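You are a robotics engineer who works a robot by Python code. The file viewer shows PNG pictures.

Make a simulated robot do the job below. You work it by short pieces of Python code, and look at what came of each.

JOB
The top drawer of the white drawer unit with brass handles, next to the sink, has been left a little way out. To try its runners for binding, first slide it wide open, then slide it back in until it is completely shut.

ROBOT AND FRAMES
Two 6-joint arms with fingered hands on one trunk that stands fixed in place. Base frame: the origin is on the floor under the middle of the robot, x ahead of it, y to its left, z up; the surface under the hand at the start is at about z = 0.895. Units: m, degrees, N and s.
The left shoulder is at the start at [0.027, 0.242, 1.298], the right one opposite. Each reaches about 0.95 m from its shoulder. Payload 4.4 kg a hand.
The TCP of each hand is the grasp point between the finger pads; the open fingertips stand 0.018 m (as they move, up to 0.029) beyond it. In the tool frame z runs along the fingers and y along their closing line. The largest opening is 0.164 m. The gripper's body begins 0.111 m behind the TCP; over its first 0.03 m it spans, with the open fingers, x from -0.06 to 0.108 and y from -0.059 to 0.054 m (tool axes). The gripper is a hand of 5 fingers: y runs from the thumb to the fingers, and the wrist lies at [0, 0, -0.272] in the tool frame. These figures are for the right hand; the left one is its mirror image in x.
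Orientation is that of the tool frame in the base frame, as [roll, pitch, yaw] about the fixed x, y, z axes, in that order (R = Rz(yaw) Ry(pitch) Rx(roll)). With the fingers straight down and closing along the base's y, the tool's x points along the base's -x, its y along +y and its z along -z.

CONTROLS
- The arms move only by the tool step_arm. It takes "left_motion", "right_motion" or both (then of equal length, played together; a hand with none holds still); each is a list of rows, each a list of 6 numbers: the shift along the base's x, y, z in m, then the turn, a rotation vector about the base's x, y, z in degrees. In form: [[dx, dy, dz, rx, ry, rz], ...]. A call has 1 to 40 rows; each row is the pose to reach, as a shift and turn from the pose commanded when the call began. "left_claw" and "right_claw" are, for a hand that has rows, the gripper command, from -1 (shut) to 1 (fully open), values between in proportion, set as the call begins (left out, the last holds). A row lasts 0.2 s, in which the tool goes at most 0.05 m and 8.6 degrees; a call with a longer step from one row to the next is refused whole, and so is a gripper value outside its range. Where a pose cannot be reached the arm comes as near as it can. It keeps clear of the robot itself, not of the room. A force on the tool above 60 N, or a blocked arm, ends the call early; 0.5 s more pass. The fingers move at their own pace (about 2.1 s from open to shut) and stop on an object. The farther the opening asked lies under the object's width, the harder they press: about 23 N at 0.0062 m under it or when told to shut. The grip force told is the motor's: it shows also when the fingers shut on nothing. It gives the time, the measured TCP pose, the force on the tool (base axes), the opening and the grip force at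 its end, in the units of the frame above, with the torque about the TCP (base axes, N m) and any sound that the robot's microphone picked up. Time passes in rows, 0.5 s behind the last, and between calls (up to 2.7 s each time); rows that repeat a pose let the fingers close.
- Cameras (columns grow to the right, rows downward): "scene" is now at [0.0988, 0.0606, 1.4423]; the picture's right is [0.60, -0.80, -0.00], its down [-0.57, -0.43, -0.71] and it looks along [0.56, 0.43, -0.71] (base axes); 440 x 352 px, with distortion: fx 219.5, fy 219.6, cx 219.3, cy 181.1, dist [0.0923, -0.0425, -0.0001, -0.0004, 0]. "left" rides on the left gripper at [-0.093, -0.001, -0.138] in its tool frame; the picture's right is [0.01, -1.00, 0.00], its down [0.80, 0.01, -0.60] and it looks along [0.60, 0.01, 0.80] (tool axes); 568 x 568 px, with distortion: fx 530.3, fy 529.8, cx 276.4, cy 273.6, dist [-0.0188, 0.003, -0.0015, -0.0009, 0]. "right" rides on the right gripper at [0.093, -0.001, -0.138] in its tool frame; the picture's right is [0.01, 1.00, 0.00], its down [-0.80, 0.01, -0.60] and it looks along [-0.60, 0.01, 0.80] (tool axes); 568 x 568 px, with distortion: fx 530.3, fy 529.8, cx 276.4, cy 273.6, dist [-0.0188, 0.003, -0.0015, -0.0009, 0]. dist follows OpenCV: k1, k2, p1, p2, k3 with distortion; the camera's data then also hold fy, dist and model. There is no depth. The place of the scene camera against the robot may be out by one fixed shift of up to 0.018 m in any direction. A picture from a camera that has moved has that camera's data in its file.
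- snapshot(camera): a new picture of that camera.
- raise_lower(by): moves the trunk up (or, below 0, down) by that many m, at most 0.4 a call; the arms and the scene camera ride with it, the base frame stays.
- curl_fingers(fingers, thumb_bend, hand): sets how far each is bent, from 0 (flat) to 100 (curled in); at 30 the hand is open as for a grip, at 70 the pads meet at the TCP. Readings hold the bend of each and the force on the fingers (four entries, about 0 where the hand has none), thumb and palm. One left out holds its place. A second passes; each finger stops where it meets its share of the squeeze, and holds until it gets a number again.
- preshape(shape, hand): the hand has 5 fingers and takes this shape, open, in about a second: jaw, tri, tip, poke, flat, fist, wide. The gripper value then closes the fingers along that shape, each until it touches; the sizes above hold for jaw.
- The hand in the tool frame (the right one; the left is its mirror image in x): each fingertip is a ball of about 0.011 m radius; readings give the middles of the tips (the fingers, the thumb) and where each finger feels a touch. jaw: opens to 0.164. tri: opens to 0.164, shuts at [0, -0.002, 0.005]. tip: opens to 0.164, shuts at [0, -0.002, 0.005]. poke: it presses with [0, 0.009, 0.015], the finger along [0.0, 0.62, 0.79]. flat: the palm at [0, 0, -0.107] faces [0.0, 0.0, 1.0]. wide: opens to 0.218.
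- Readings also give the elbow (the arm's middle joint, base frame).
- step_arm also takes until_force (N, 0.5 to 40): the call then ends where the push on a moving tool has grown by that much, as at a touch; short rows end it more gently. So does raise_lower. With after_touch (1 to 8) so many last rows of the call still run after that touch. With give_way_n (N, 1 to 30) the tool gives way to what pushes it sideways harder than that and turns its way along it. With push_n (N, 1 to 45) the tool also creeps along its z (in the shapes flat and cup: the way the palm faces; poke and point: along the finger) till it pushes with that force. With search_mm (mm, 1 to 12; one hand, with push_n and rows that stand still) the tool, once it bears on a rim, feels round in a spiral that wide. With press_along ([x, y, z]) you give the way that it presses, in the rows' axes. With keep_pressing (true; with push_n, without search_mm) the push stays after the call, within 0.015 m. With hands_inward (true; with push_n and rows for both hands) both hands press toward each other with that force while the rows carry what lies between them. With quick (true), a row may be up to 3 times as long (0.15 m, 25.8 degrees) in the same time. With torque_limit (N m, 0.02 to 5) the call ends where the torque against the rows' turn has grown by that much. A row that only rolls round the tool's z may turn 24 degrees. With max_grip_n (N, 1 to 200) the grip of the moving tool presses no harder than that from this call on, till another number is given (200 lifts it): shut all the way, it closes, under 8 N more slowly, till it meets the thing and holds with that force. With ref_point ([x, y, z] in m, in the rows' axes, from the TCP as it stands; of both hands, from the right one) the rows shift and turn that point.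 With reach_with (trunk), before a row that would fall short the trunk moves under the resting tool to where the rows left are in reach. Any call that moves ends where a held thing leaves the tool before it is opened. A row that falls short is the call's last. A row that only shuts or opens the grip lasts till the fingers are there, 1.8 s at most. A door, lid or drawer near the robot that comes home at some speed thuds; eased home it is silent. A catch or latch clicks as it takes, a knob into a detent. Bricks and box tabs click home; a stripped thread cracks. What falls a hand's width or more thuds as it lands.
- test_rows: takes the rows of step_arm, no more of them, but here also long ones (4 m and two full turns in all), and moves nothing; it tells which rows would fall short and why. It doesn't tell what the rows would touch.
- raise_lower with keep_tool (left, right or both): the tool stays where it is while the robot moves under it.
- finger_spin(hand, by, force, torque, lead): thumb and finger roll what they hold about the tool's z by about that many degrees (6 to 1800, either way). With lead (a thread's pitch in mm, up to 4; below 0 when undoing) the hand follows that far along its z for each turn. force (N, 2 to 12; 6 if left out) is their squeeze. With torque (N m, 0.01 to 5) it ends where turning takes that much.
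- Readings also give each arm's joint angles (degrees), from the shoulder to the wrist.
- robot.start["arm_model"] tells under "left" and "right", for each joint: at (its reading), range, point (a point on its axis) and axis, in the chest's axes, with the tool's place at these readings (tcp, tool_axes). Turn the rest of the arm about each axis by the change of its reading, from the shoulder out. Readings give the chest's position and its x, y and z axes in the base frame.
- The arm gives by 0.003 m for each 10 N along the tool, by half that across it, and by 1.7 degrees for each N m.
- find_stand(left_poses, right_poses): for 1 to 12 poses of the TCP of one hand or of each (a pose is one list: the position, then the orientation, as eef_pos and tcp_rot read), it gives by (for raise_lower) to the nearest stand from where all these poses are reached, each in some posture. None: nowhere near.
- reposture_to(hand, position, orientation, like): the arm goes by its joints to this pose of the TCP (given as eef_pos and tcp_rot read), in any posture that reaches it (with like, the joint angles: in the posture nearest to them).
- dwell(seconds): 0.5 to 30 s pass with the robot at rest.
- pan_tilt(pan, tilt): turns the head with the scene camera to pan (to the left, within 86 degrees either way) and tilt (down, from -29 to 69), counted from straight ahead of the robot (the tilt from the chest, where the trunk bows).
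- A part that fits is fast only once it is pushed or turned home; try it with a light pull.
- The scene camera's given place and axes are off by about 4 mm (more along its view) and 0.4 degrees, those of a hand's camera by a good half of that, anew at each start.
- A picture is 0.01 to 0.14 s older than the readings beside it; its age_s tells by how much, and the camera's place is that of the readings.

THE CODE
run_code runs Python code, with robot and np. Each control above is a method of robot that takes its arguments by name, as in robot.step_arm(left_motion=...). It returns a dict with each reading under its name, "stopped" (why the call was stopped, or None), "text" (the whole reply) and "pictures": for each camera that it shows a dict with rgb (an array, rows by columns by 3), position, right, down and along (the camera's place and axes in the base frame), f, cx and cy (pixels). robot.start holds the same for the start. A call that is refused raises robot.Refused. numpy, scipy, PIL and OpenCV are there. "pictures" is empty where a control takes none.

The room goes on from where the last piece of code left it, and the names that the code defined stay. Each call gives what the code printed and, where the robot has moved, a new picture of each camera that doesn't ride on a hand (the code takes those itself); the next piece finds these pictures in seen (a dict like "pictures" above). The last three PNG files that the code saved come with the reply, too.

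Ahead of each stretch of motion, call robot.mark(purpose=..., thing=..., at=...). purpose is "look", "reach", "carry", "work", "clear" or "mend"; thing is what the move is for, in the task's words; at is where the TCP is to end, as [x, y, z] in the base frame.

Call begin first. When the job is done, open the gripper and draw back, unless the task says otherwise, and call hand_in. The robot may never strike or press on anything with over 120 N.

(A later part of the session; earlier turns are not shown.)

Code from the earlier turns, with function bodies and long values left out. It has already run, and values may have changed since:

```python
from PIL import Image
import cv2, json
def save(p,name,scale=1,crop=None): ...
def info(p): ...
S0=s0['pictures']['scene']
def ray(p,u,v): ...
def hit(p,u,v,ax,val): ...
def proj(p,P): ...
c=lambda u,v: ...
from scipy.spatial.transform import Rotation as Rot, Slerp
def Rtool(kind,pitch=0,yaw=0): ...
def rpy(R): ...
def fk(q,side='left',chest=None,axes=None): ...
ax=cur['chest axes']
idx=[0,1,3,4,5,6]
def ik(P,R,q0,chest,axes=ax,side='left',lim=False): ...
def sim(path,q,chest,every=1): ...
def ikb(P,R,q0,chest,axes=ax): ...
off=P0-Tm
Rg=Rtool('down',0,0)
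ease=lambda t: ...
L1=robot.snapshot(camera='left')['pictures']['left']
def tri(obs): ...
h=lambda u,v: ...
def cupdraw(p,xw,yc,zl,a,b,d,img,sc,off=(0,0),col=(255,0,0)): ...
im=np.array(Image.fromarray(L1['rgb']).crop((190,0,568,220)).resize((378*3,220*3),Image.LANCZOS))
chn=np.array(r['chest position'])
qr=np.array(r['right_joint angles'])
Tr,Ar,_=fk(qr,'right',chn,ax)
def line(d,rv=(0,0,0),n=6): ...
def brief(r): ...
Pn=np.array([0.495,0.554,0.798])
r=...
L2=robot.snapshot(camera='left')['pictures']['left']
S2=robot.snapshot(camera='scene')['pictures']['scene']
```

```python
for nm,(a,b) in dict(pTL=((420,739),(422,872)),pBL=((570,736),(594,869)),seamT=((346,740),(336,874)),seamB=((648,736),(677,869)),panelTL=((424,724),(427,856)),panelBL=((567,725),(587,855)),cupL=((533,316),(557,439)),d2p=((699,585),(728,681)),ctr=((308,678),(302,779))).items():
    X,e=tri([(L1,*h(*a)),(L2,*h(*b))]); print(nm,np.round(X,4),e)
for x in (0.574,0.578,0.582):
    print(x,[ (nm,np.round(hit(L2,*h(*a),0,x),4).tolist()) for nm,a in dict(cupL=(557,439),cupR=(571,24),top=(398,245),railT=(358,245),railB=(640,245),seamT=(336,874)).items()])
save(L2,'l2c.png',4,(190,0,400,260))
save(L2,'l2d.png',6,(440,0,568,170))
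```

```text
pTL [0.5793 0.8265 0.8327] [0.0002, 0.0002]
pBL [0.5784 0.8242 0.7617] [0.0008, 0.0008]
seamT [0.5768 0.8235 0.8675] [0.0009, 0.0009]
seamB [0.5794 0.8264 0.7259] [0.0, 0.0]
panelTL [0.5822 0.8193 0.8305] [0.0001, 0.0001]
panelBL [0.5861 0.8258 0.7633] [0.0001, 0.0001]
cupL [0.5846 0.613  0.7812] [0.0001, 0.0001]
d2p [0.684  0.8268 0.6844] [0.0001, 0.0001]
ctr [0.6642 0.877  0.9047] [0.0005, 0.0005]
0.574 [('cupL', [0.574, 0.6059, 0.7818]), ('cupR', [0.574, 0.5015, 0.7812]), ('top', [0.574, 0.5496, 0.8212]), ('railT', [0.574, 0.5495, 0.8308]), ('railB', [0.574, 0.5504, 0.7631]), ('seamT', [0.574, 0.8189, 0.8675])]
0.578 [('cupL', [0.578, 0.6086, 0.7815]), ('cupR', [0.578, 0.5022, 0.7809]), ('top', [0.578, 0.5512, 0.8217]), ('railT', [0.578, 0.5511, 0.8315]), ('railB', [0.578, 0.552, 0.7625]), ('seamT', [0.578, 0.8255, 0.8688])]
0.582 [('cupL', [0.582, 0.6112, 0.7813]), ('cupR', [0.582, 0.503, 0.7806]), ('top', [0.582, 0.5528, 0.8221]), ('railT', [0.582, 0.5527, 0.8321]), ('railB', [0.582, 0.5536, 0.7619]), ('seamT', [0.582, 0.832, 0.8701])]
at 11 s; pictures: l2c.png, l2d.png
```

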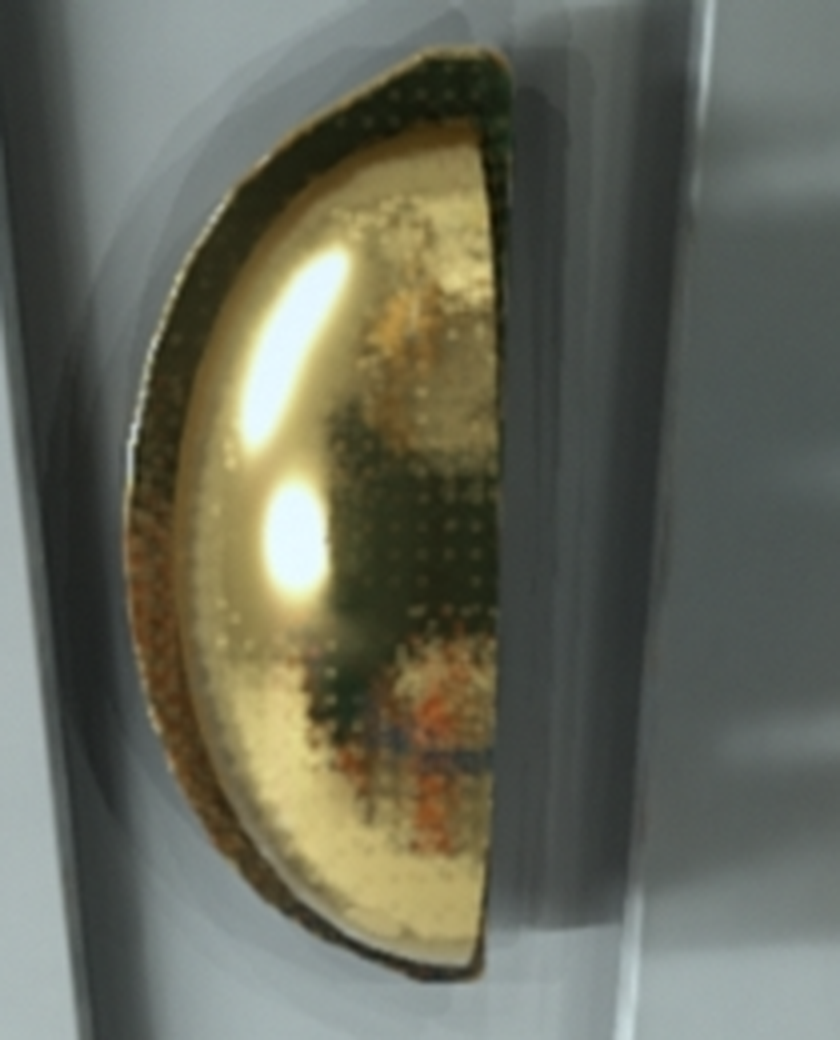

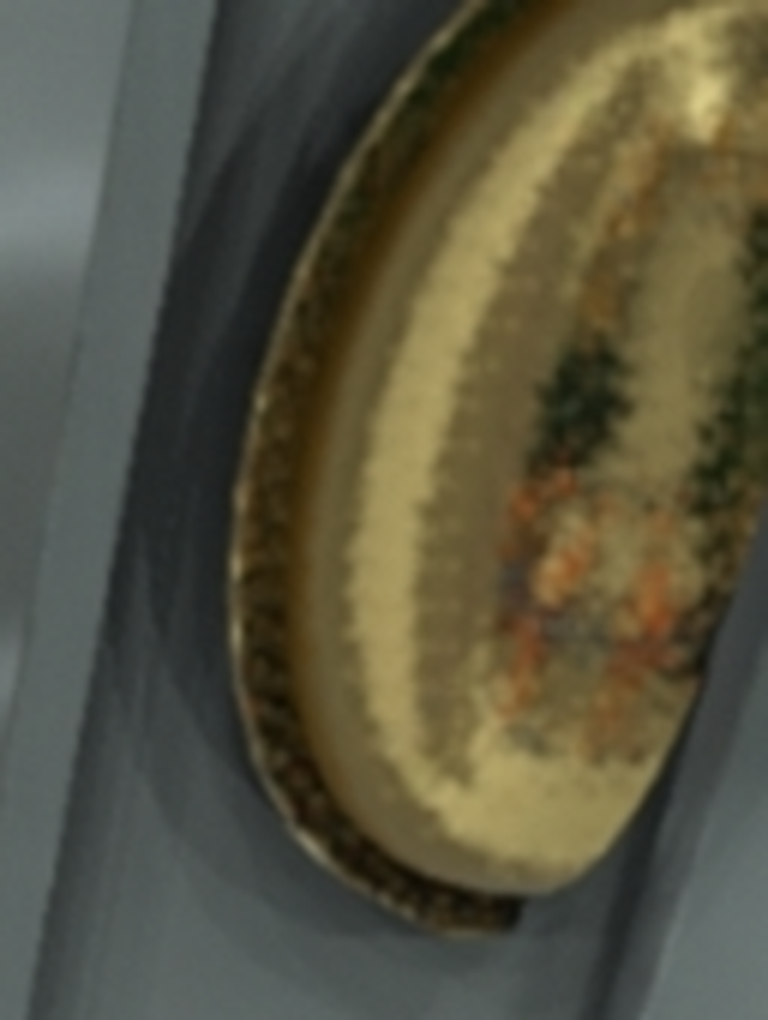

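```python
Pgr=np.array([0.560,0.557,0.801])
robot.mark(purpose='reach',thing='handle of the top drawer',at=Pgr.tolist())
d=Pgr-np.array(r['left_eef_pos'])
rws=[[d[0]*a,d[1]*b,d[2]*b,0,0,0] for a,b in ((.15,.3),(.35,.7),(.55,1),(.72,1),(.85,1),(.94,1),(1,1))]
r=robot.step_arm(left_motion=rws,left_claw=-0.25,until_force=3); brief(r)
L3=robot.snapshot(camera='left')['pictures']['left']; save(L3,'l3.png',1.8)
```

```text
stopped stopped in row 7 (left hand): the force on the tool changed by as much as was asked; the commanded pose now lies on the row's line, as far along as the tool got
clock 14.5
left_eef_pos [0.5494, 0.5557, 0.7997]
left_tcp_rot [90.1, -0.2, 89.9]
left_wrist_force [0.5, 1.3, 0.5]
left_torque [0.03, 0.0, -0.01]
left_width 0.0614
left_grip_force 0.1
left_bend [55.0, 55.0]
left_finger forces [0.0, 0.0, 0.0, 0.0, 0.0, 0.0]
left_fingertips [[-0.043, 0.0422, 0.006], [-0.0142, 0.0419, 0.0059], [0.0139, 0.041, 0.0061], [0.0434, 0.0413, 0.0055], [0.0003, -0.0447, 0.0026]]
left_joint angles [-9.5, 39.5, 0.0, 75.0, 10.7, 25.7, 29.3]
right_eef_pos [0.6815, -0.241, 0.9664]
right_wrist_force [-0.5, 0.6, -0.1]
at 14 s; pictures: scene, l3.png
```

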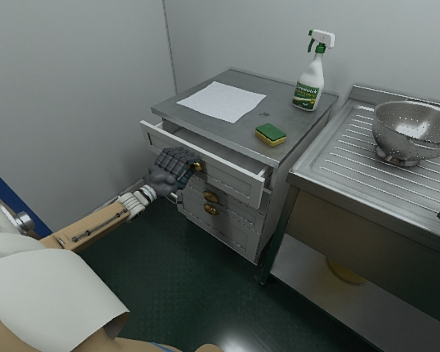

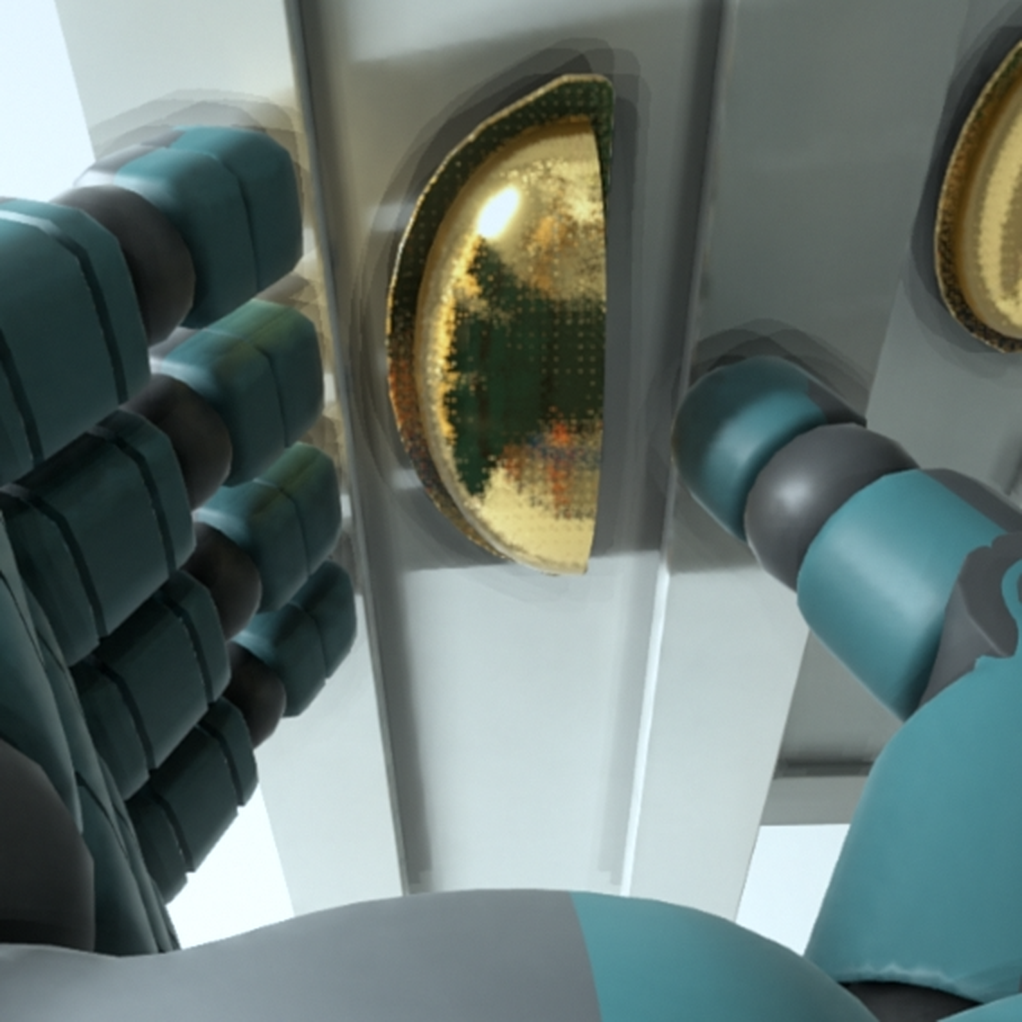

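```python
print(r['text']); print(info(L3))
for nm,obs in dict(cupR=[(L2,*h(571,24)),(L3,*h(613,80))],d2=[(L1,*h(703,575)),(L2,*h(733,668)),(L3,*h(779,762))]).items():
    print(nm,*tri(obs))
for x in (0.570,0.574,0.578,0.582,0.586):
    print(x,[ (nm,np.round(hit(L3,*h(*a),0,x),4).tolist()) for nm,a in dict(cupR=(613,80),top=(387,350),railT=(331,350),railB=(697,350),railT2=(402,890),railB2=(630,890),bot=(737,915),topE=(292,912)).items()])
P=np.array(r['left_eef_pos']);R=Rot.from_euler('xyz',r['left_tcp_rot'],degrees=True)
tips=P+R.apply(r['left_fingertips']); print(tips)
im=np.array(Image.fromarray(L3['rgb']).resize((1136,1136),Image.LANCZOS))
for t,rad in zip(tips,(.011,)*4+(.013,)):
    uv=(proj(L3,t)[0]+.5)*2; dd=(t-L3['position'])@np.array(L3['along'])
    cv2.circle(im,tuple(int(k) for k in uv),int(rad/dd*1060),(255,0,0),1)
cupdraw(L3,0.582,0.557,0.783,0.048,0.035,0.03,im,2,col=(0,0,255))
Image.fromarray(im).save('ov.png')
```

```text
clock: 14.5
left_eef_pos: [0.5494, 0.5557, 0.7997]
left_tcp_rot: [90.1, -0.2, 89.9]
left_wrist_force: [0.5, 1.3, 0.5]
left_torque: [0.03, 0.0, -0.01]
left_width: 0.0614
left_grip_force: 0.1
left_shape: jaw
left_bend: [55.0, 55.0]
left_finger forces: [0.0, 0.0, 0.0, 0.0, 0.0, 0.0]
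left_fingertips: [[-0.043, 0.0422, 0.006], [-0.0142, 0.0419, 0.0059], [0.0139, 0.041, 0.0061], [0.0434, 0.0413, 0.0055], [0.0003, -0.0447, 0.0026]]
left_joint angles: [-9.5, 39.5, 0.0, 75.0, 10.7, 25.7, 29.3]
left_elbow: [-0.0105, 0.4676, 0.9499]
right_eef_pos: [0.6815, -0.241, 0.9664]
right_tcp_rot: [-180.0, 21.7, 179.9]
right_wrist_force: [-0.5, 0.6, -0.1]
right_torque: [0.0, -0.02, -0.03]
right_width: 0.1638
right_grip_force: 0.0
right_shape: jaw
right_bend: [30.0, 30.0]
right_finger forces: [0.1, 0.0, 0.1, 0.0, 0.0, 0.0]
right_fingertips: [[0.0429, 0.0924, 0.0063], [0.0142, 0.0934, 0.0072], [-0.0143, 0.0921, 0.0072], [-0.0432, 0.0923, 0.0073], [-0.0005, -0.0956, 0.0042]]
right_joint angles: [48.9, 18.1, 0.0, 88.5, 17.9, -112.1, -76.4]
right_elbow: [0.3243, -0.3074, 1.0216]
left joints allow a turn about the tool's z of: [200.0, -140.0]
trunk travel left (down, up): [-0.472, 0.27]
chest position: [0.0143, 0.0024, 1.2191]
chest axes: [[0.9995, -0.0002, -0.033], [0.0001, 1.0, -0.002], [0.033, 0.002, 0.9995]]
head pan, tilt: [37.2, 44.7]
stopped in row 7 (left hand): the force on the tool changed by as much as was asked; the commanded pose now lies on the row's line, as far along as the tool got
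{'position': [0.4129, 0.4633, 0.7986], 'right': [-0.0024, 0.0129, -0.9999], 'down': [-0.5971, 0.802, 0.0117], 'along': [0.8021, 0.5971, 0.0058], 'f': 530.3, 'cx': 276.4, 'cy': 273.6, 'fy': 529.8, 'dist': [-0.0188, 0.003, -0.0015, -0.0009, 0.0], 'model': 'radial', 'age_s': 0.104}
cupR [0.56813322 0.50015541 0.78132396] [0.0003, 0.0003]
d2 [0.67835754 0.81225566 0.68270065] [0.0027, 0.0024, 0.0045]
0.57 [('cupR', [0.57, 0.5004, 0.7809]), ('top', [0.57, 0.547, 0.8199]), ('railT', [0.57, 0.5468, 0.8302]), ('railB', [0.57, 0.5477, 0.7626]), ('railT2', [0.57, 0.7279, 0.8304]), ('railB2', [0.57, 0.7292, 0.7622]), ('bot', [0.57, 0.7442, 0.728]), ('topE', [0.57, 0.7398, 0.8651])]
0.574 [('cupR', [0.574, 0.5013, 0.7804]), ('top', [0.574, 0.5491, 0.8204]), ('railT', [0.574, 0.5489, 0.831]), ('railB', [0.574, 0.5499, 0.7617]), ('railT2', [0.574, 0.7347, 0.8312]), ('railB2', [0.574, 0.736, 0.7612]), ('bot', [0.574, 0.7514, 0.7262]), ('topE', [0.574, 0.7469, 0.8668])]
0.578 [('cupR', [0.578, 0.5023, 0.78]), ('top', [0.578, 0.5512, 0.8209]), ('railT', [0.578, 0.5511, 0.8318]), ('railB', [0.578, 0.552, 0.7608]), ('railT2', [0.578, 0.7414, 0.832]), ('railB2', [0.578, 0.7428, 0.7603]), ('bot', [0.578, 0.7585, 0.7244]), ('topE', [0.578, 0.7539, 0.8685])]
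0.582 [('cupR', [0.582, 0.5032, 0.7795]), ('top', [0.582, 0.5533, 0.8215]), ('railT', [0.582, 0.5532, 0.8326]), ('railB', [0.582, 0.5542, 0.7598]), ('railT2', [0.582, 0.7481, 0.8329]), ('railB2', [0.582, 0.7495, 0.7594]), ('bot', [0.582, 0.7657, 0.7226]), ('topE', [0.582, 0.7609, 0.8702])]
0.586 [('cupR', [0.586, 0.5041, 0.7791]), ('top', [0.586, 0.5555, 0.822]), ('railT', [0.586, 0.5553, 0.8334]), ('railB', [0.586, 0.5563, 0.7589]), ('railT2', [0.586, 0.7549, 0.8337]), ('railB2', [0.586, 0.7563, 0.7585]), ('bot', [0.586, 0.7728, 0.7208]), ('topE', [0.586, 0.768, 0.8719])]
[[0.55539833 0.51254246 0.84173911]
 [0.55534807 0.54134346 0.84153982]
 [0.55559555 0.56944604 0.84073756]
 [0.55504756 0.59894581 0.84114158]
 [0.55192277 0.55615164 0.75499685]]
at 14 s; pictures: ov.png
```

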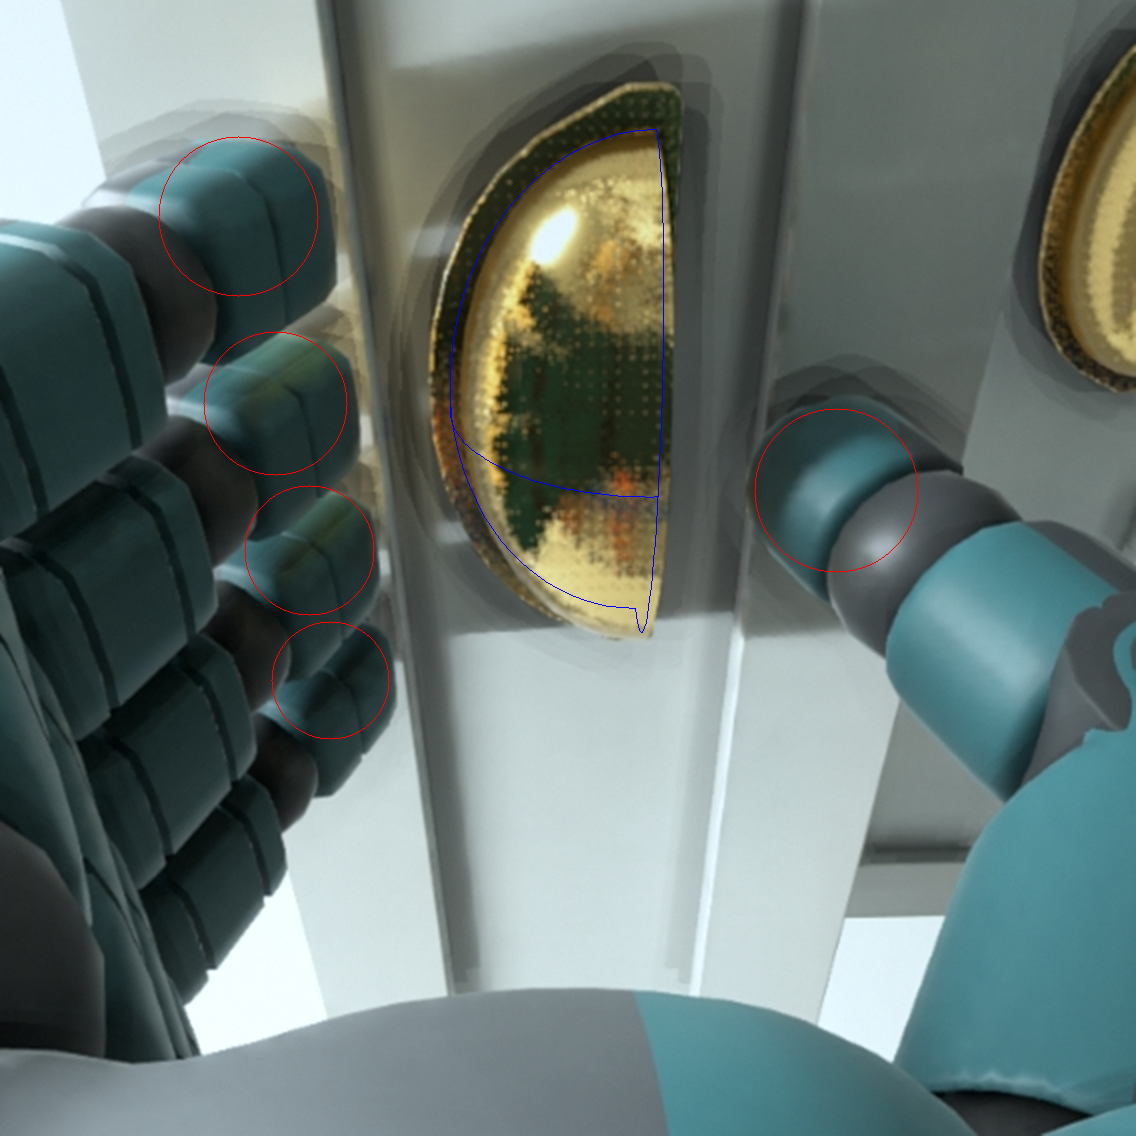

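```python
robot.mark(purpose='reach',thing='handle of the top drawer',at=[0.557,0.556,0.801])
r=robot.step_arm(left_motion=[[0.001,0,0.001,0,-1.5,0],[0.003,0,0.001,0,-3,0],[0.0055,0,0.001,0,-4,0],[0.008,0,0.001,0,-4,0]],left_claw=-0.5,until_force=5); brief(r)
r=robot.step_arm(left_motion=[[0,0,0,0,0,0]],left_claw=-1); print(r['text'])
L4=robot.snapshot(camera='left')['pictures']['left']; save(L4,'l4.png',1.8)
```

```text
stopped stopped in row 3 (left hand): the force on the tool changed by as much as was asked; the commanded pose now lies on the row's line, as far along as the tool got
clock 15.7
left_eef_pos [0.5499, 0.5565, 0.8002]
left_tcp_rot [87.5, 0.1, 89.9]
left_wrist_force [0.6, -0.2, -0.1]
left_torque [-0.02, 0.01, -0.01]
left_width 0.0423
left_grip_force 21.6
left_bend [60.0, 60.0]
left_finger forces [0.1, 0.0, 0.0, 0.0, 0.0, 0.1]
left_fingertips [[-0.0429, 0.0313, 0.0059], [-0.0145, 0.0308, 0.0058], [0.0139, 0.0313, 0.0056], [0.0429, 0.031, 0.0061], [0.0, -0.0331, 0.0028]]
left_joint angles [-8.5, 38.4, 0.0, 72.0, 11.4, 29.9, 28.0]
right_eef_pos [0.6814, -0.2415, 0.9664]
right_wrist_force [-0.8, 0.4, 0.5]
clock: 16.4
left_eef_pos: [0.5497, 0.5562, 0.8009]
left_tcp_rot: [87.1, 0.0, 90.0]
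left_wrist_force: [0.4, -1.1, 0.2]
left_mean force: [0.47, -0.31, -0.45]
left_torque: [-0.02, 0.01, -0.02]
left_width: 0.0361
left_grip_force: 0.1
left_shape: jaw
left_bend: [61.0, 61.0]
left_finger forces: [0.0, 0.1, 0.0, 0.1, 0.0, 0.0]
left_fingertips: [[-0.0435, 0.0301, 0.007], [-0.0136, 0.0303, 0.0073], [0.0139, 0.0304, 0.0067], [0.0434, 0.0304, 0.0077], [0.0009, -0.0328, 0.0031]]
left_joint angles: [-8.4, 38.4, 0.0, 72.0, 11.7, 30.1, 27.6]
left_elbow: [-0.0012, 0.4602, 0.9433]
right_eef_pos: [0.6812, -0.2414, 0.9662]
right_tcp_rot: [-180.0, 21.7, 179.9]
right_wrist_force: [0.3, -0.3, 0.5]
right_mean force: [-0.08, -0.01, 0.02]
right_torque: [-0.01, -0.03, 0.03]
right_width: 0.1638
right_grip_force: 0.0
right_shape: jaw
right_bend: [30.0, 30.0]
right_finger forces: [0.0, 0.0, 0.1, 0.0, 0.0, 0.1]
right_fingertips: [[0.0429, 0.0924, 0.0063], [0.0142, 0.0934, 0.0072], [-0.0143, 0.0921, 0.0072], [-0.0432, 0.0923, 0.0073], [-0.0005, -0.0956, 0.0042]]
right_joint angles: [48.9, 18.2, 0.0, 88.5, 17.9, -112.1, -76.4]
right_elbow: [0.321, -0.3081, 1.0198]
left joints allow a turn about the tool's z of: [200.0, -140.0]
trunk travel left (down, up): [-0.472, 0.27]
chest position: [0.0141, 0.0022, 1.2191]
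chest axes: [[0.9995, 0.0, -0.0329], [-0.0001, 1.0, -0.0019], [0.0329, 0.0019, 0.9995]]
head pan, tilt: [37.2, 44.7]
at 17 s; pictures: scene, l4.png
```

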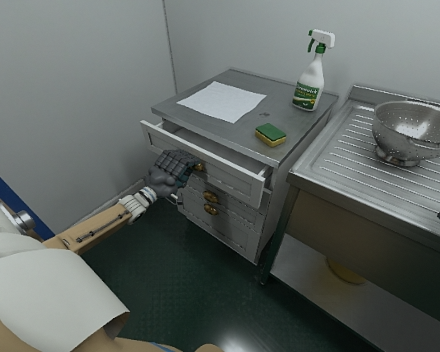

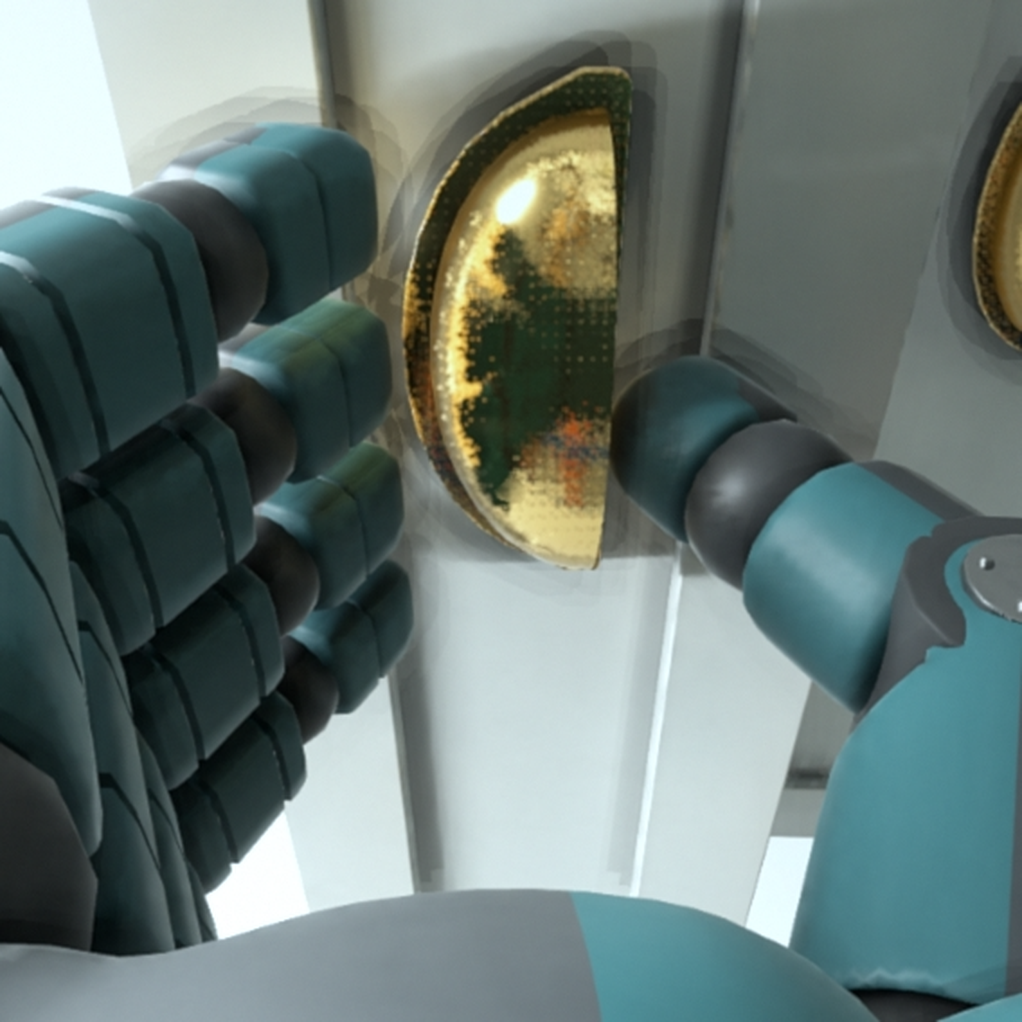

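```python
r=robot.dwell(seconds=0.5); brief(r); print(r['text'][-400:])
L4=robot.snapshot(camera='left')['pictures']['left']; save(L4,'l4.png',1.8)
```

```text
stopped None
clock 17.7
left_eef_pos [0.5516, 0.5559, 0.8017]
left_tcp_rot [87.1, 0.1, 90.0]
left_wrist_force [-0.4, 0.7, 0.9]
left_torque [-0.02, -0.02, 0.0]
left_width 0.028
left_grip_force 0.1
left_bend [65.0, 61.0]
left_finger forces [0.8, 0.9, 0.7, 0.1, 0.1, 0.1]
left_fingertips [[-0.043, 0.0222, 0.007], [-0.0143, 0.0217, 0.0067], [0.0141, 0.0221, 0.007], [0.0429, 0.0224, 0.0069], [0.0003, -0.0322, 0.0037]]
left_joint angles [-8.4, 38.4, 0.0, 72.0, 11.7, 30.1, 27.6]
right_eef_pos [0.6812, -0.2413, 0.9662]
right_wrist_force [0.5, -0.3, 0.1]
34, 0.0072], [-0.0143, 0.0921, 0.0072], [-0.0432, 0.0923, 0.0073], [-0.0005, -0.0956, 0.0042]]
right_joint angles: [48.9, 18.1, 0.0, 88.5, 17.9, -112.1, -76.4]
right_elbow: [0.3269, -0.3088, 1.0218]
trunk travel left (down, up): [-0.472, 0.27]
chest position: [0.014, 0.0021, 1.2191]
chest axes: [[0.9995, -0.0001, -0.0328], [0.0, 1.0, -0.0018], [0.0328, 0.0018, 0.9995]]
head pan, tilt: [37.2, 44.7]
at 18 s; pictures: scene, l4.png
```

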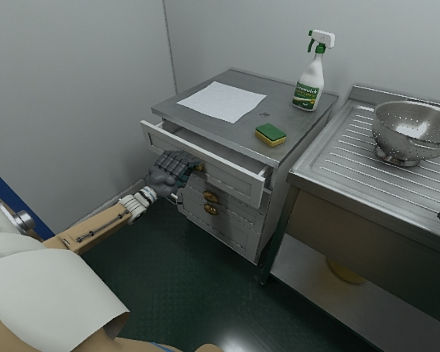

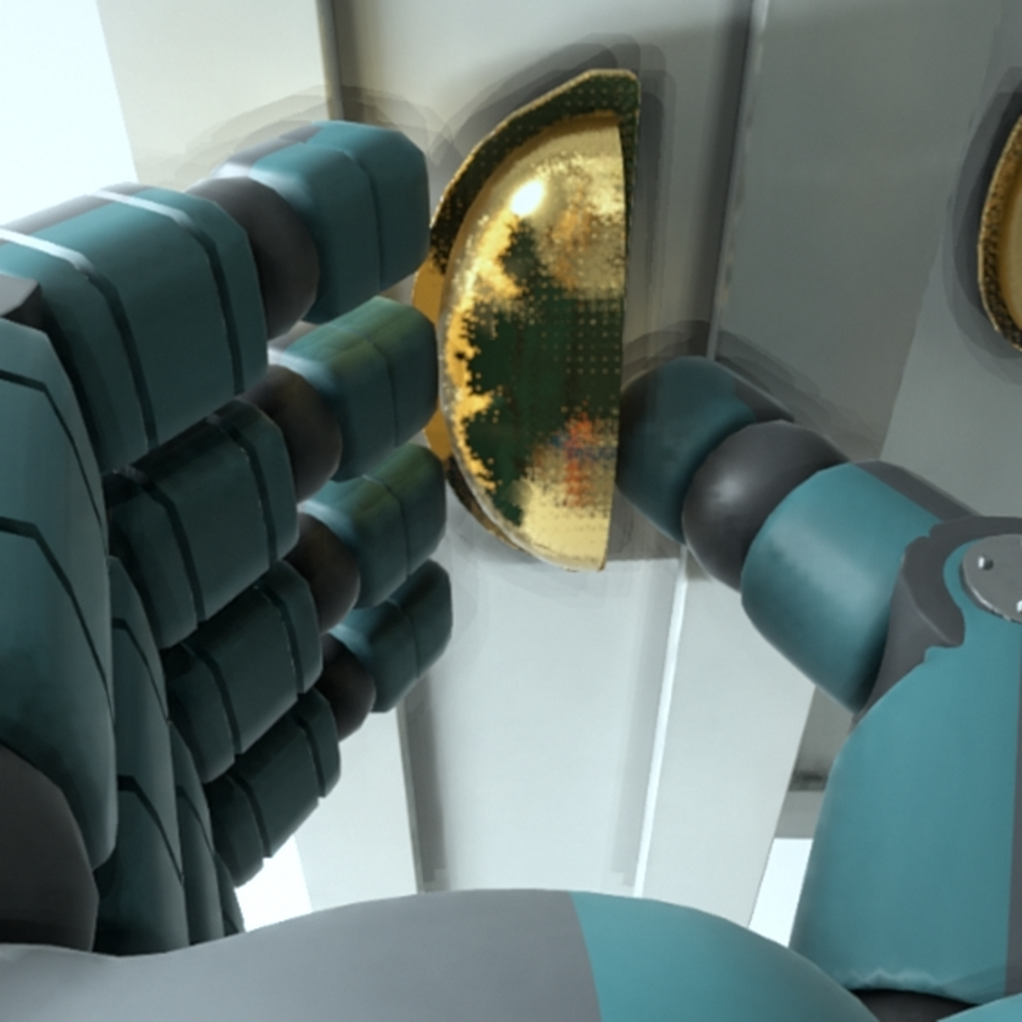

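```python
r=robot.dwell(seconds=1.0); print(r['text'])
L4=robot.snapshot(camera='left')['pictures']['left']; save(L4,'l4.png',1.8)
```

```text
clock: 18.7
left_eef_pos: [0.5537, 0.5569, 0.8033]
left_tcp_rot: [87.0, 0.2, 89.8]
left_wrist_force: [3.8, 1.5, 2.0]
left_mean force: [1.59, 0.08, 2.4]
left_torque: [-0.21, -0.01, 0.05]
left_width: 0.0268
left_grip_force: 23.4
left_shape: jaw
left_bend: [66.0, 62.0]
left_finger forces: [5.5, 5.9, 6.6, 0.1, 20.4, 0.0]
left_fingertips: [[-0.0429, 0.0181, 0.0062], [-0.0142, 0.0187, 0.0053], [0.0141, 0.0196, 0.006], [0.0436, 0.0186, 0.0053], [0.0004, -0.0288, 0.0012]]
left_touch: [[-0.043, 0.014, -0.0022], [-0.0138, 0.014, -0.001], [0.0134, 0.0139, -0.0021], -, [0.0007, -0.0209, -0.0001]]
left_joint angles: [-8.2, 38.4, 0.0, 71.9, 11.8, 30.1, 27.8]
left_elbow: [-0.0012, 0.4593, 0.9425]
right_eef_pos: [0.6818, -0.241, 0.9662]
right_tcp_rot: [-180.0, 21.7, 179.9]
right_wrist_force: [0.5, 0.4, 0.0]
right_mean force: [-0.06, 0.06, -0.12]
right_torque: [-0.03, 0.0, -0.03]
right_width: 0.1638
right_grip_force: 0.1
right_shape: jaw
right_bend: [30.0, 30.0]
right_finger forces: [0.0, 0.0, 0.1, 0.0, 0.0, 0.0]
right_fingertips: [[0.0429, 0.0924, 0.0063], [0.0142, 0.0934, 0.0072], [-0.0143, 0.0921, 0.0072], [-0.0432, 0.0923, 0.0073], [-0.0005, -0.0956, 0.0042]]
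right_joint angles: [48.9, 18.1, 0.0, 88.5, 17.8, -112.1, -76.4]
right_elbow: [0.3269, -0.3088, 1.0218]
trunk travel left (down, up): [-0.472, 0.27]
chest position: [0.0148, 0.0017, 1.2189]
chest axes: [[0.9994, -0.0002, -0.0335], [0.0002, 1.0, -0.0018], [0.0335, 0.0018, 0.9994]]
head pan, tilt: [37.2, 44.7]
at 19 s; pictures: scene, l4.png
```

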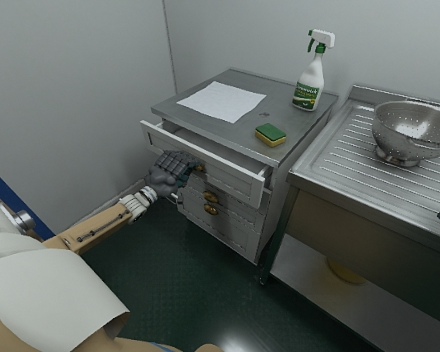

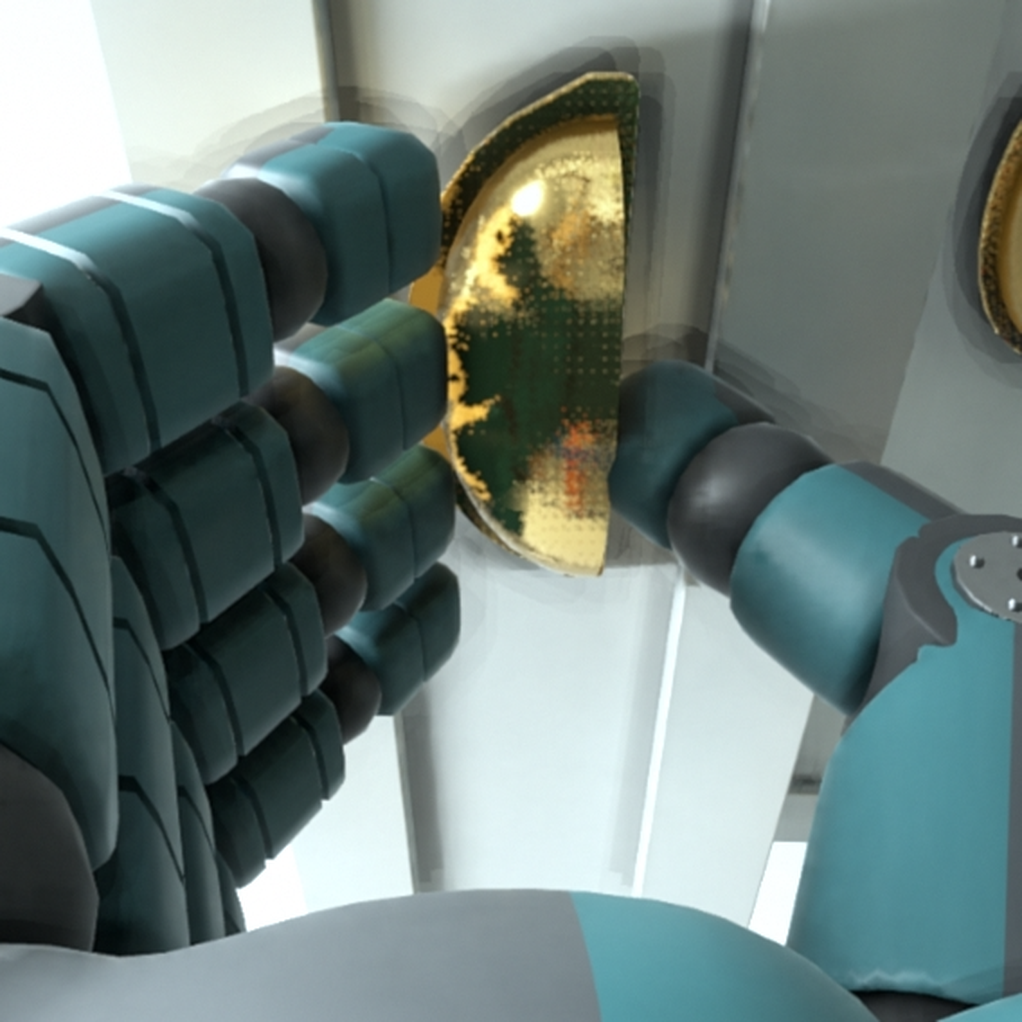

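```python
Pgrip=np.array(r['left_eef_pos'])
robot.mark(purpose='work',thing='top drawer',at=[0.43,0.557,0.803])
r=robot.step_arm(left_motion=line((-0.12,0,0),n=10),give_way_n=6); print(r['text'])
L5=robot.snapshot(camera='left')['pictures']['left']; save(L5,'l5.png',1.5)
```

```text
clock: 21.1
left_eef_pos: [0.4314, 0.557, 0.8022]
left_tcp_rot: [87.4, 0.4, 89.9]
left_wrist_force: [2.0, 0.6, 3.8]
left_torque: [-0.25, 0.11, 0.02]
left_width: 0.026
left_grip_force: 23.0
left_shape: jaw
left_bend: [66.0, 62.0]
left_finger forces: [5.5, 6.3, 7.4, 0.0, 28.7, 0.1]
left_fingertips: [[-0.0429, 0.0181, 0.0062], [-0.0142, 0.0187, 0.0053], [0.0141, 0.0196, 0.006], [0.0436, 0.0186, 0.0053], [-0.0003, -0.0275, 0.0021]]
left_touch: [[-0.0431, 0.0141, -0.0016], [-0.0143, 0.0138, -0.0023], [0.0138, 0.0142, -0.0015], -, [-0.0002, -0.0237, 0.0023]]
left_joint angles: [-25.6, 41.5, 0.0, 83.2, 22.5, 36.1, 20.3]
left_elbow: [-0.0986, 0.4703, 0.9775]
right_eef_pos: [0.681, -0.2414, 0.9664]
right_tcp_rot: [-180.0, 21.7, 179.9]
right_wrist_force: [-0.1, 1.0, 0.1]
right_torque: [0.01, 0.0, 0.01]
right_width: 0.1638
right_grip_force: 0.1
right_shape: jaw
right_bend: [30.0, 30.0]
right_finger forces: [0.0, 0.0, 0.1, 0.0, 0.0, 0.0]
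right_fingertips: [[0.0429, 0.0924, 0.0063], [0.0142, 0.0934, 0.0072], [-0.0143, 0.0921, 0.0072], [-0.0432, 0.0923, 0.0073], [-0.0005, -0.0956, 0.0042]]
right_joint angles: [49.0, 18.1, 0.0, 88.3, 17.8, -112.0, -76.4]
right_elbow: [0.3248, -0.303, 1.0208]
left joints allow a turn about the tool's z of: [190.0, -150.0]
trunk travel left (down, up): [-0.472, 0.27]
chest position: [0.012, 0.0022, 1.2184]
chest axes: [[0.9995, -0.0001, -0.032], [0.0001, 1.0, -0.0016], [0.032, 0.0016, 0.9995]]
head pan, tilt: [37.2, 44.7]
at 21 s; pictures: scene, l5.png
```

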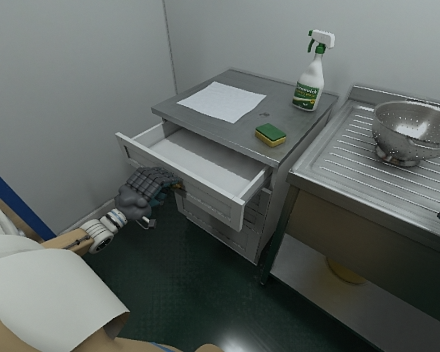

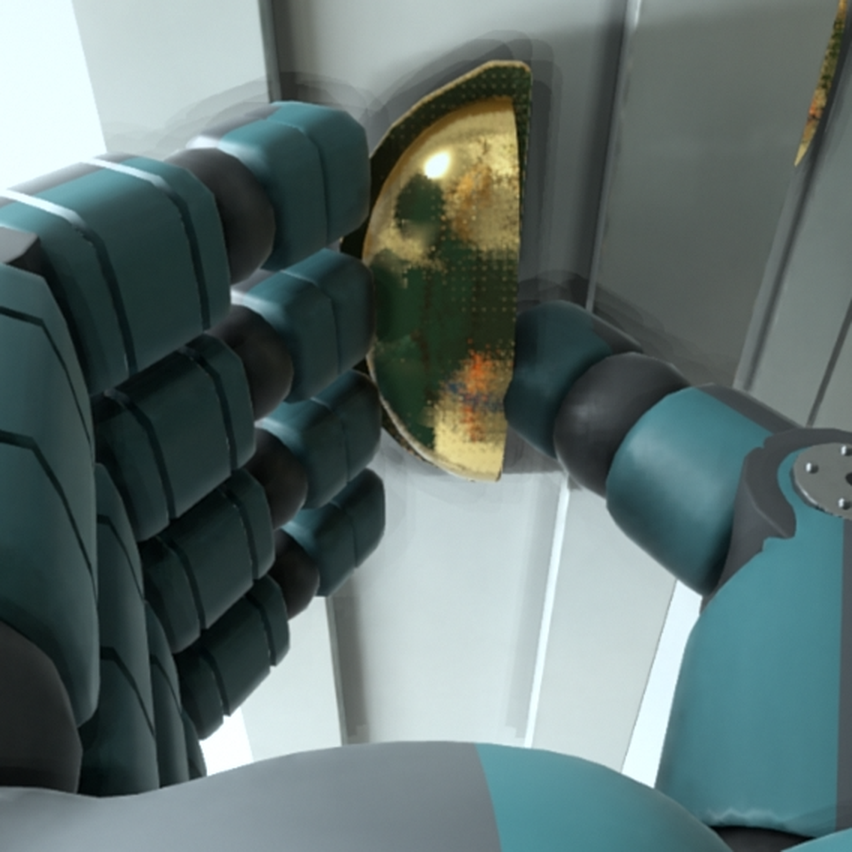

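```python
rws=[[-0.02*i,0,0,0,0,0] for i in range(1,14)]
t=robot.test_rows(left_motion=rws)['text']; print(t)
robot.mark(purpose='work',thing='top drawer',at=[0.2,0.557,0.802])
r=robot.step_arm(left_motion=rws,give_way_n=8,until_force=14); print(r['text'])
L6=robot.snapshot(camera='left')['pictures']['left']; save(L6,'l6.png',1.5)
S6=robot.snapshot(camera='scene')['pictures']['scene']; save(S6,'s6.png',4,(50,70,320,300))
```

```text
every row is in reach
left fingertips at the last pose, as now bent (base frame): [[0.175, 0.513, 0.82], [0.175, 0.542, 0.82], [0.175, 0.57, 0.82], [0.175, 0.599, 0.82], [0.174, 0.556, 0.773]]
clock: 31.9
left_eef_pos: [0.1749, 0.5566, 0.8009]
left_tcp_rot: [87.4, 0.3, 89.8]
left_wrist_force: [8.3, 0.1, 2.9]
left_torque: [-0.22, 0.1, 0.08]
left_width: 0.026
left_grip_force: 23.1
left_shape: jaw
left_bend: [66.0, 62.0]
left_finger forces: [5.7, 6.5, 7.4, 0.1, 29.7, 0.1]
left_fingertips: [[-0.0429, 0.0181, 0.0062], [-0.0142, 0.0187, 0.0053], [0.0141, 0.0196, 0.006], [0.0436, 0.0186, 0.0053], [-0.0003, -0.0275, 0.0021]]
left_touch: [[-0.0432, 0.0139, -0.0024], [-0.0137, 0.0138, -0.002], [0.0143, 0.0135, -0.002], -, [-0.0009, -0.0214, 0.003]]
left_joint angles: [-53.0, 41.1, 0.0, 83.0, 23.7, 63.7, 19.9]
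left_elbow: [-0.2339, 0.4411, 1.0678]
right_eef_pos: [0.6817, -0.2412, 0.966]
right_tcp_rot: [-179.9, 21.7, 179.9]
right_wrist_force: [0.7, 0.6, -0.2]
right_torque: [-0.02, 0.0, 0.04]
right_width: 0.1638
right_grip_force: 0.1
right_shape: jaw
right_bend: [30.0, 30.0]
right_finger forces: [0.0, 0.1, 0.0, 0.0, 0.0, 0.0]
right_fingertips: [[0.0429, 0.0924, 0.0063], [0.0142, 0.0934, 0.0072], [-0.0143, 0.0921, 0.0072], [-0.0432, 0.0923, 0.0073], [-0.0005, -0.0956, 0.0042]]
right_joint angles: [49.1, 18.0, 0.0, 87.9, 17.7, -111.8, -76.5]
right_elbow: [0.3237, -0.307, 1.021]
left joints allow a turn about the tool's z of: [190.0, -150.0]
trunk travel left (down, up): [-0.472, 0.27]
chest position: [0.0116, 0.0023, 1.2184]
chest axes: [[0.9995, -0.0003, -0.0316], [0.0003, 1.0, -0.0017], [0.0316, 0.0017, 0.9995]]
head pan, tilt: [37.2, 44.7]
at 32 s; pictures: scene, l6.png, s6.png
```

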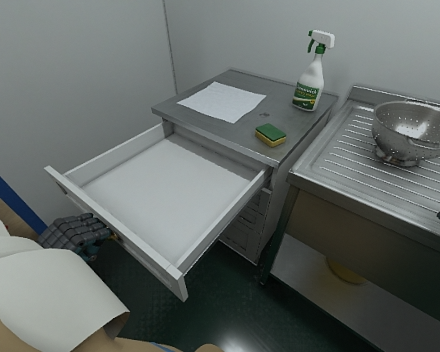

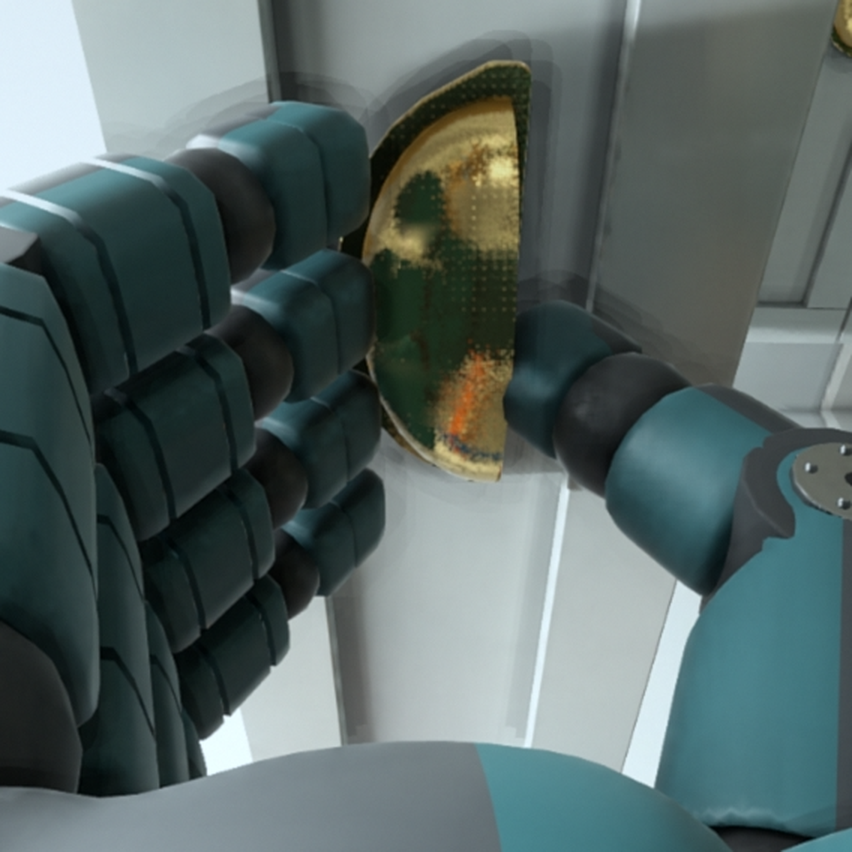

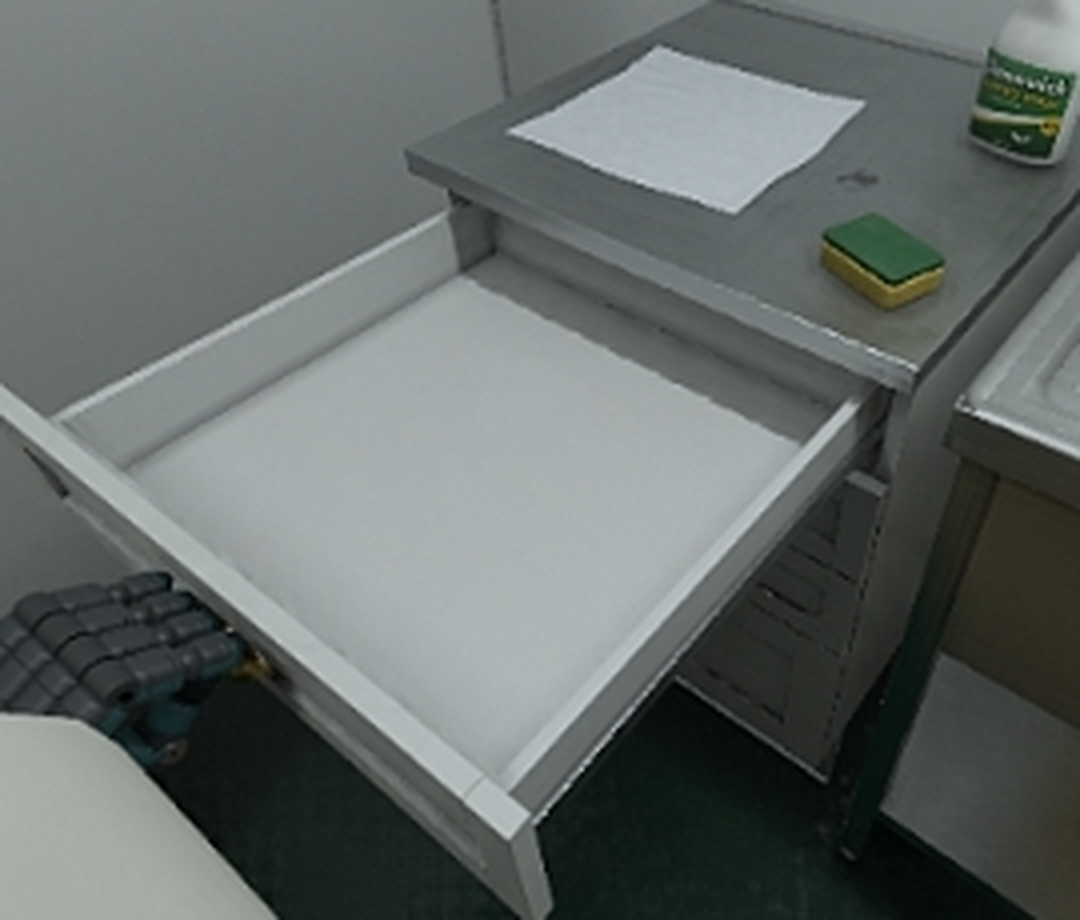

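```python
print(hit(S6,50+497/4,70+252/4,2,0.755), hit(S6,50+130/4,70+470/4,2,0.755))
rws=[[-0.009*i,0,0,0,0,0] for i in range(1,7)]
print(robot.test_rows(left_motion=rws)['text'])
robot.mark(purpose='work',thing='top drawer',at=[0.15,0.557,0.801])
r=robot.step_arm(left_motion=rws,give_way_n=8,until_force=10); brief(r); print(r['text'][-300:])
L7=robot.snapshot(camera='left')['pictures']['left']; save(L7,'l7.png',1.2)
```

```text
[0.72199736 0.81208572 0.755     ] [0.25401643 0.81354402 0.755     ]
every row is in reach
left fingertips at the last pose, as now bent (base frame): [[0.121, 0.513, 0.82], [0.121, 0.542, 0.82], [0.121, 0.57, 0.82], [0.121, 0.599, 0.82], [0.12, 0.556, 0.773]]
stopped stopped in row 2 (left hand): the force on the tool changed by as much as was asked; the commanded pose now lies on the row's line, as far along as the tool got
clock 32.8
left_eef_pos [0.1749, 0.5566, 0.801]
left_tcp_rot [87.5, 0.5, 90.1]
left_wrist_force [6.0, 0.9, 1.4]
left_torque [-0.06, 0.18, 0.03]
left_width 0.0256
left_grip_force 23.5
left_bend [66.0, 62.0]
left_finger forces [4.3, 6.0, 8.1, 0.1, 32.2, 0.1]
left_fingertips [[-0.0429, 0.0181, 0.0062], [-0.0142, 0.0187, 0.0053], [0.0141, 0.0196, 0.006], [0.0436, 0.0186, 0.0053], [-0.0003, -0.0275, 0.0021]]
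left_joint angles [-53.1, 41.1, 0.0, 83.4, 23.9, 63.3, 19.8]
right_eef_pos [0.6807, -0.2421, 0.9666]
right_wrist_force [-0.1, -0.9, -0.2]
.0121, 0.0027, 1.219]
chest axes: [[0.9995, 0.0004, -0.031], [-0.0004, 1.0, -0.0021], [0.031, 0.0021, 0.9995]]
head pan, tilt: [37.2, 44.7]
stopped in row 2 (left hand): the force on the tool changed by as much as was asked; the commanded pose now lies on the row's line, as far along as the tool got
at 33 s; pictures: scene, l7.png
```

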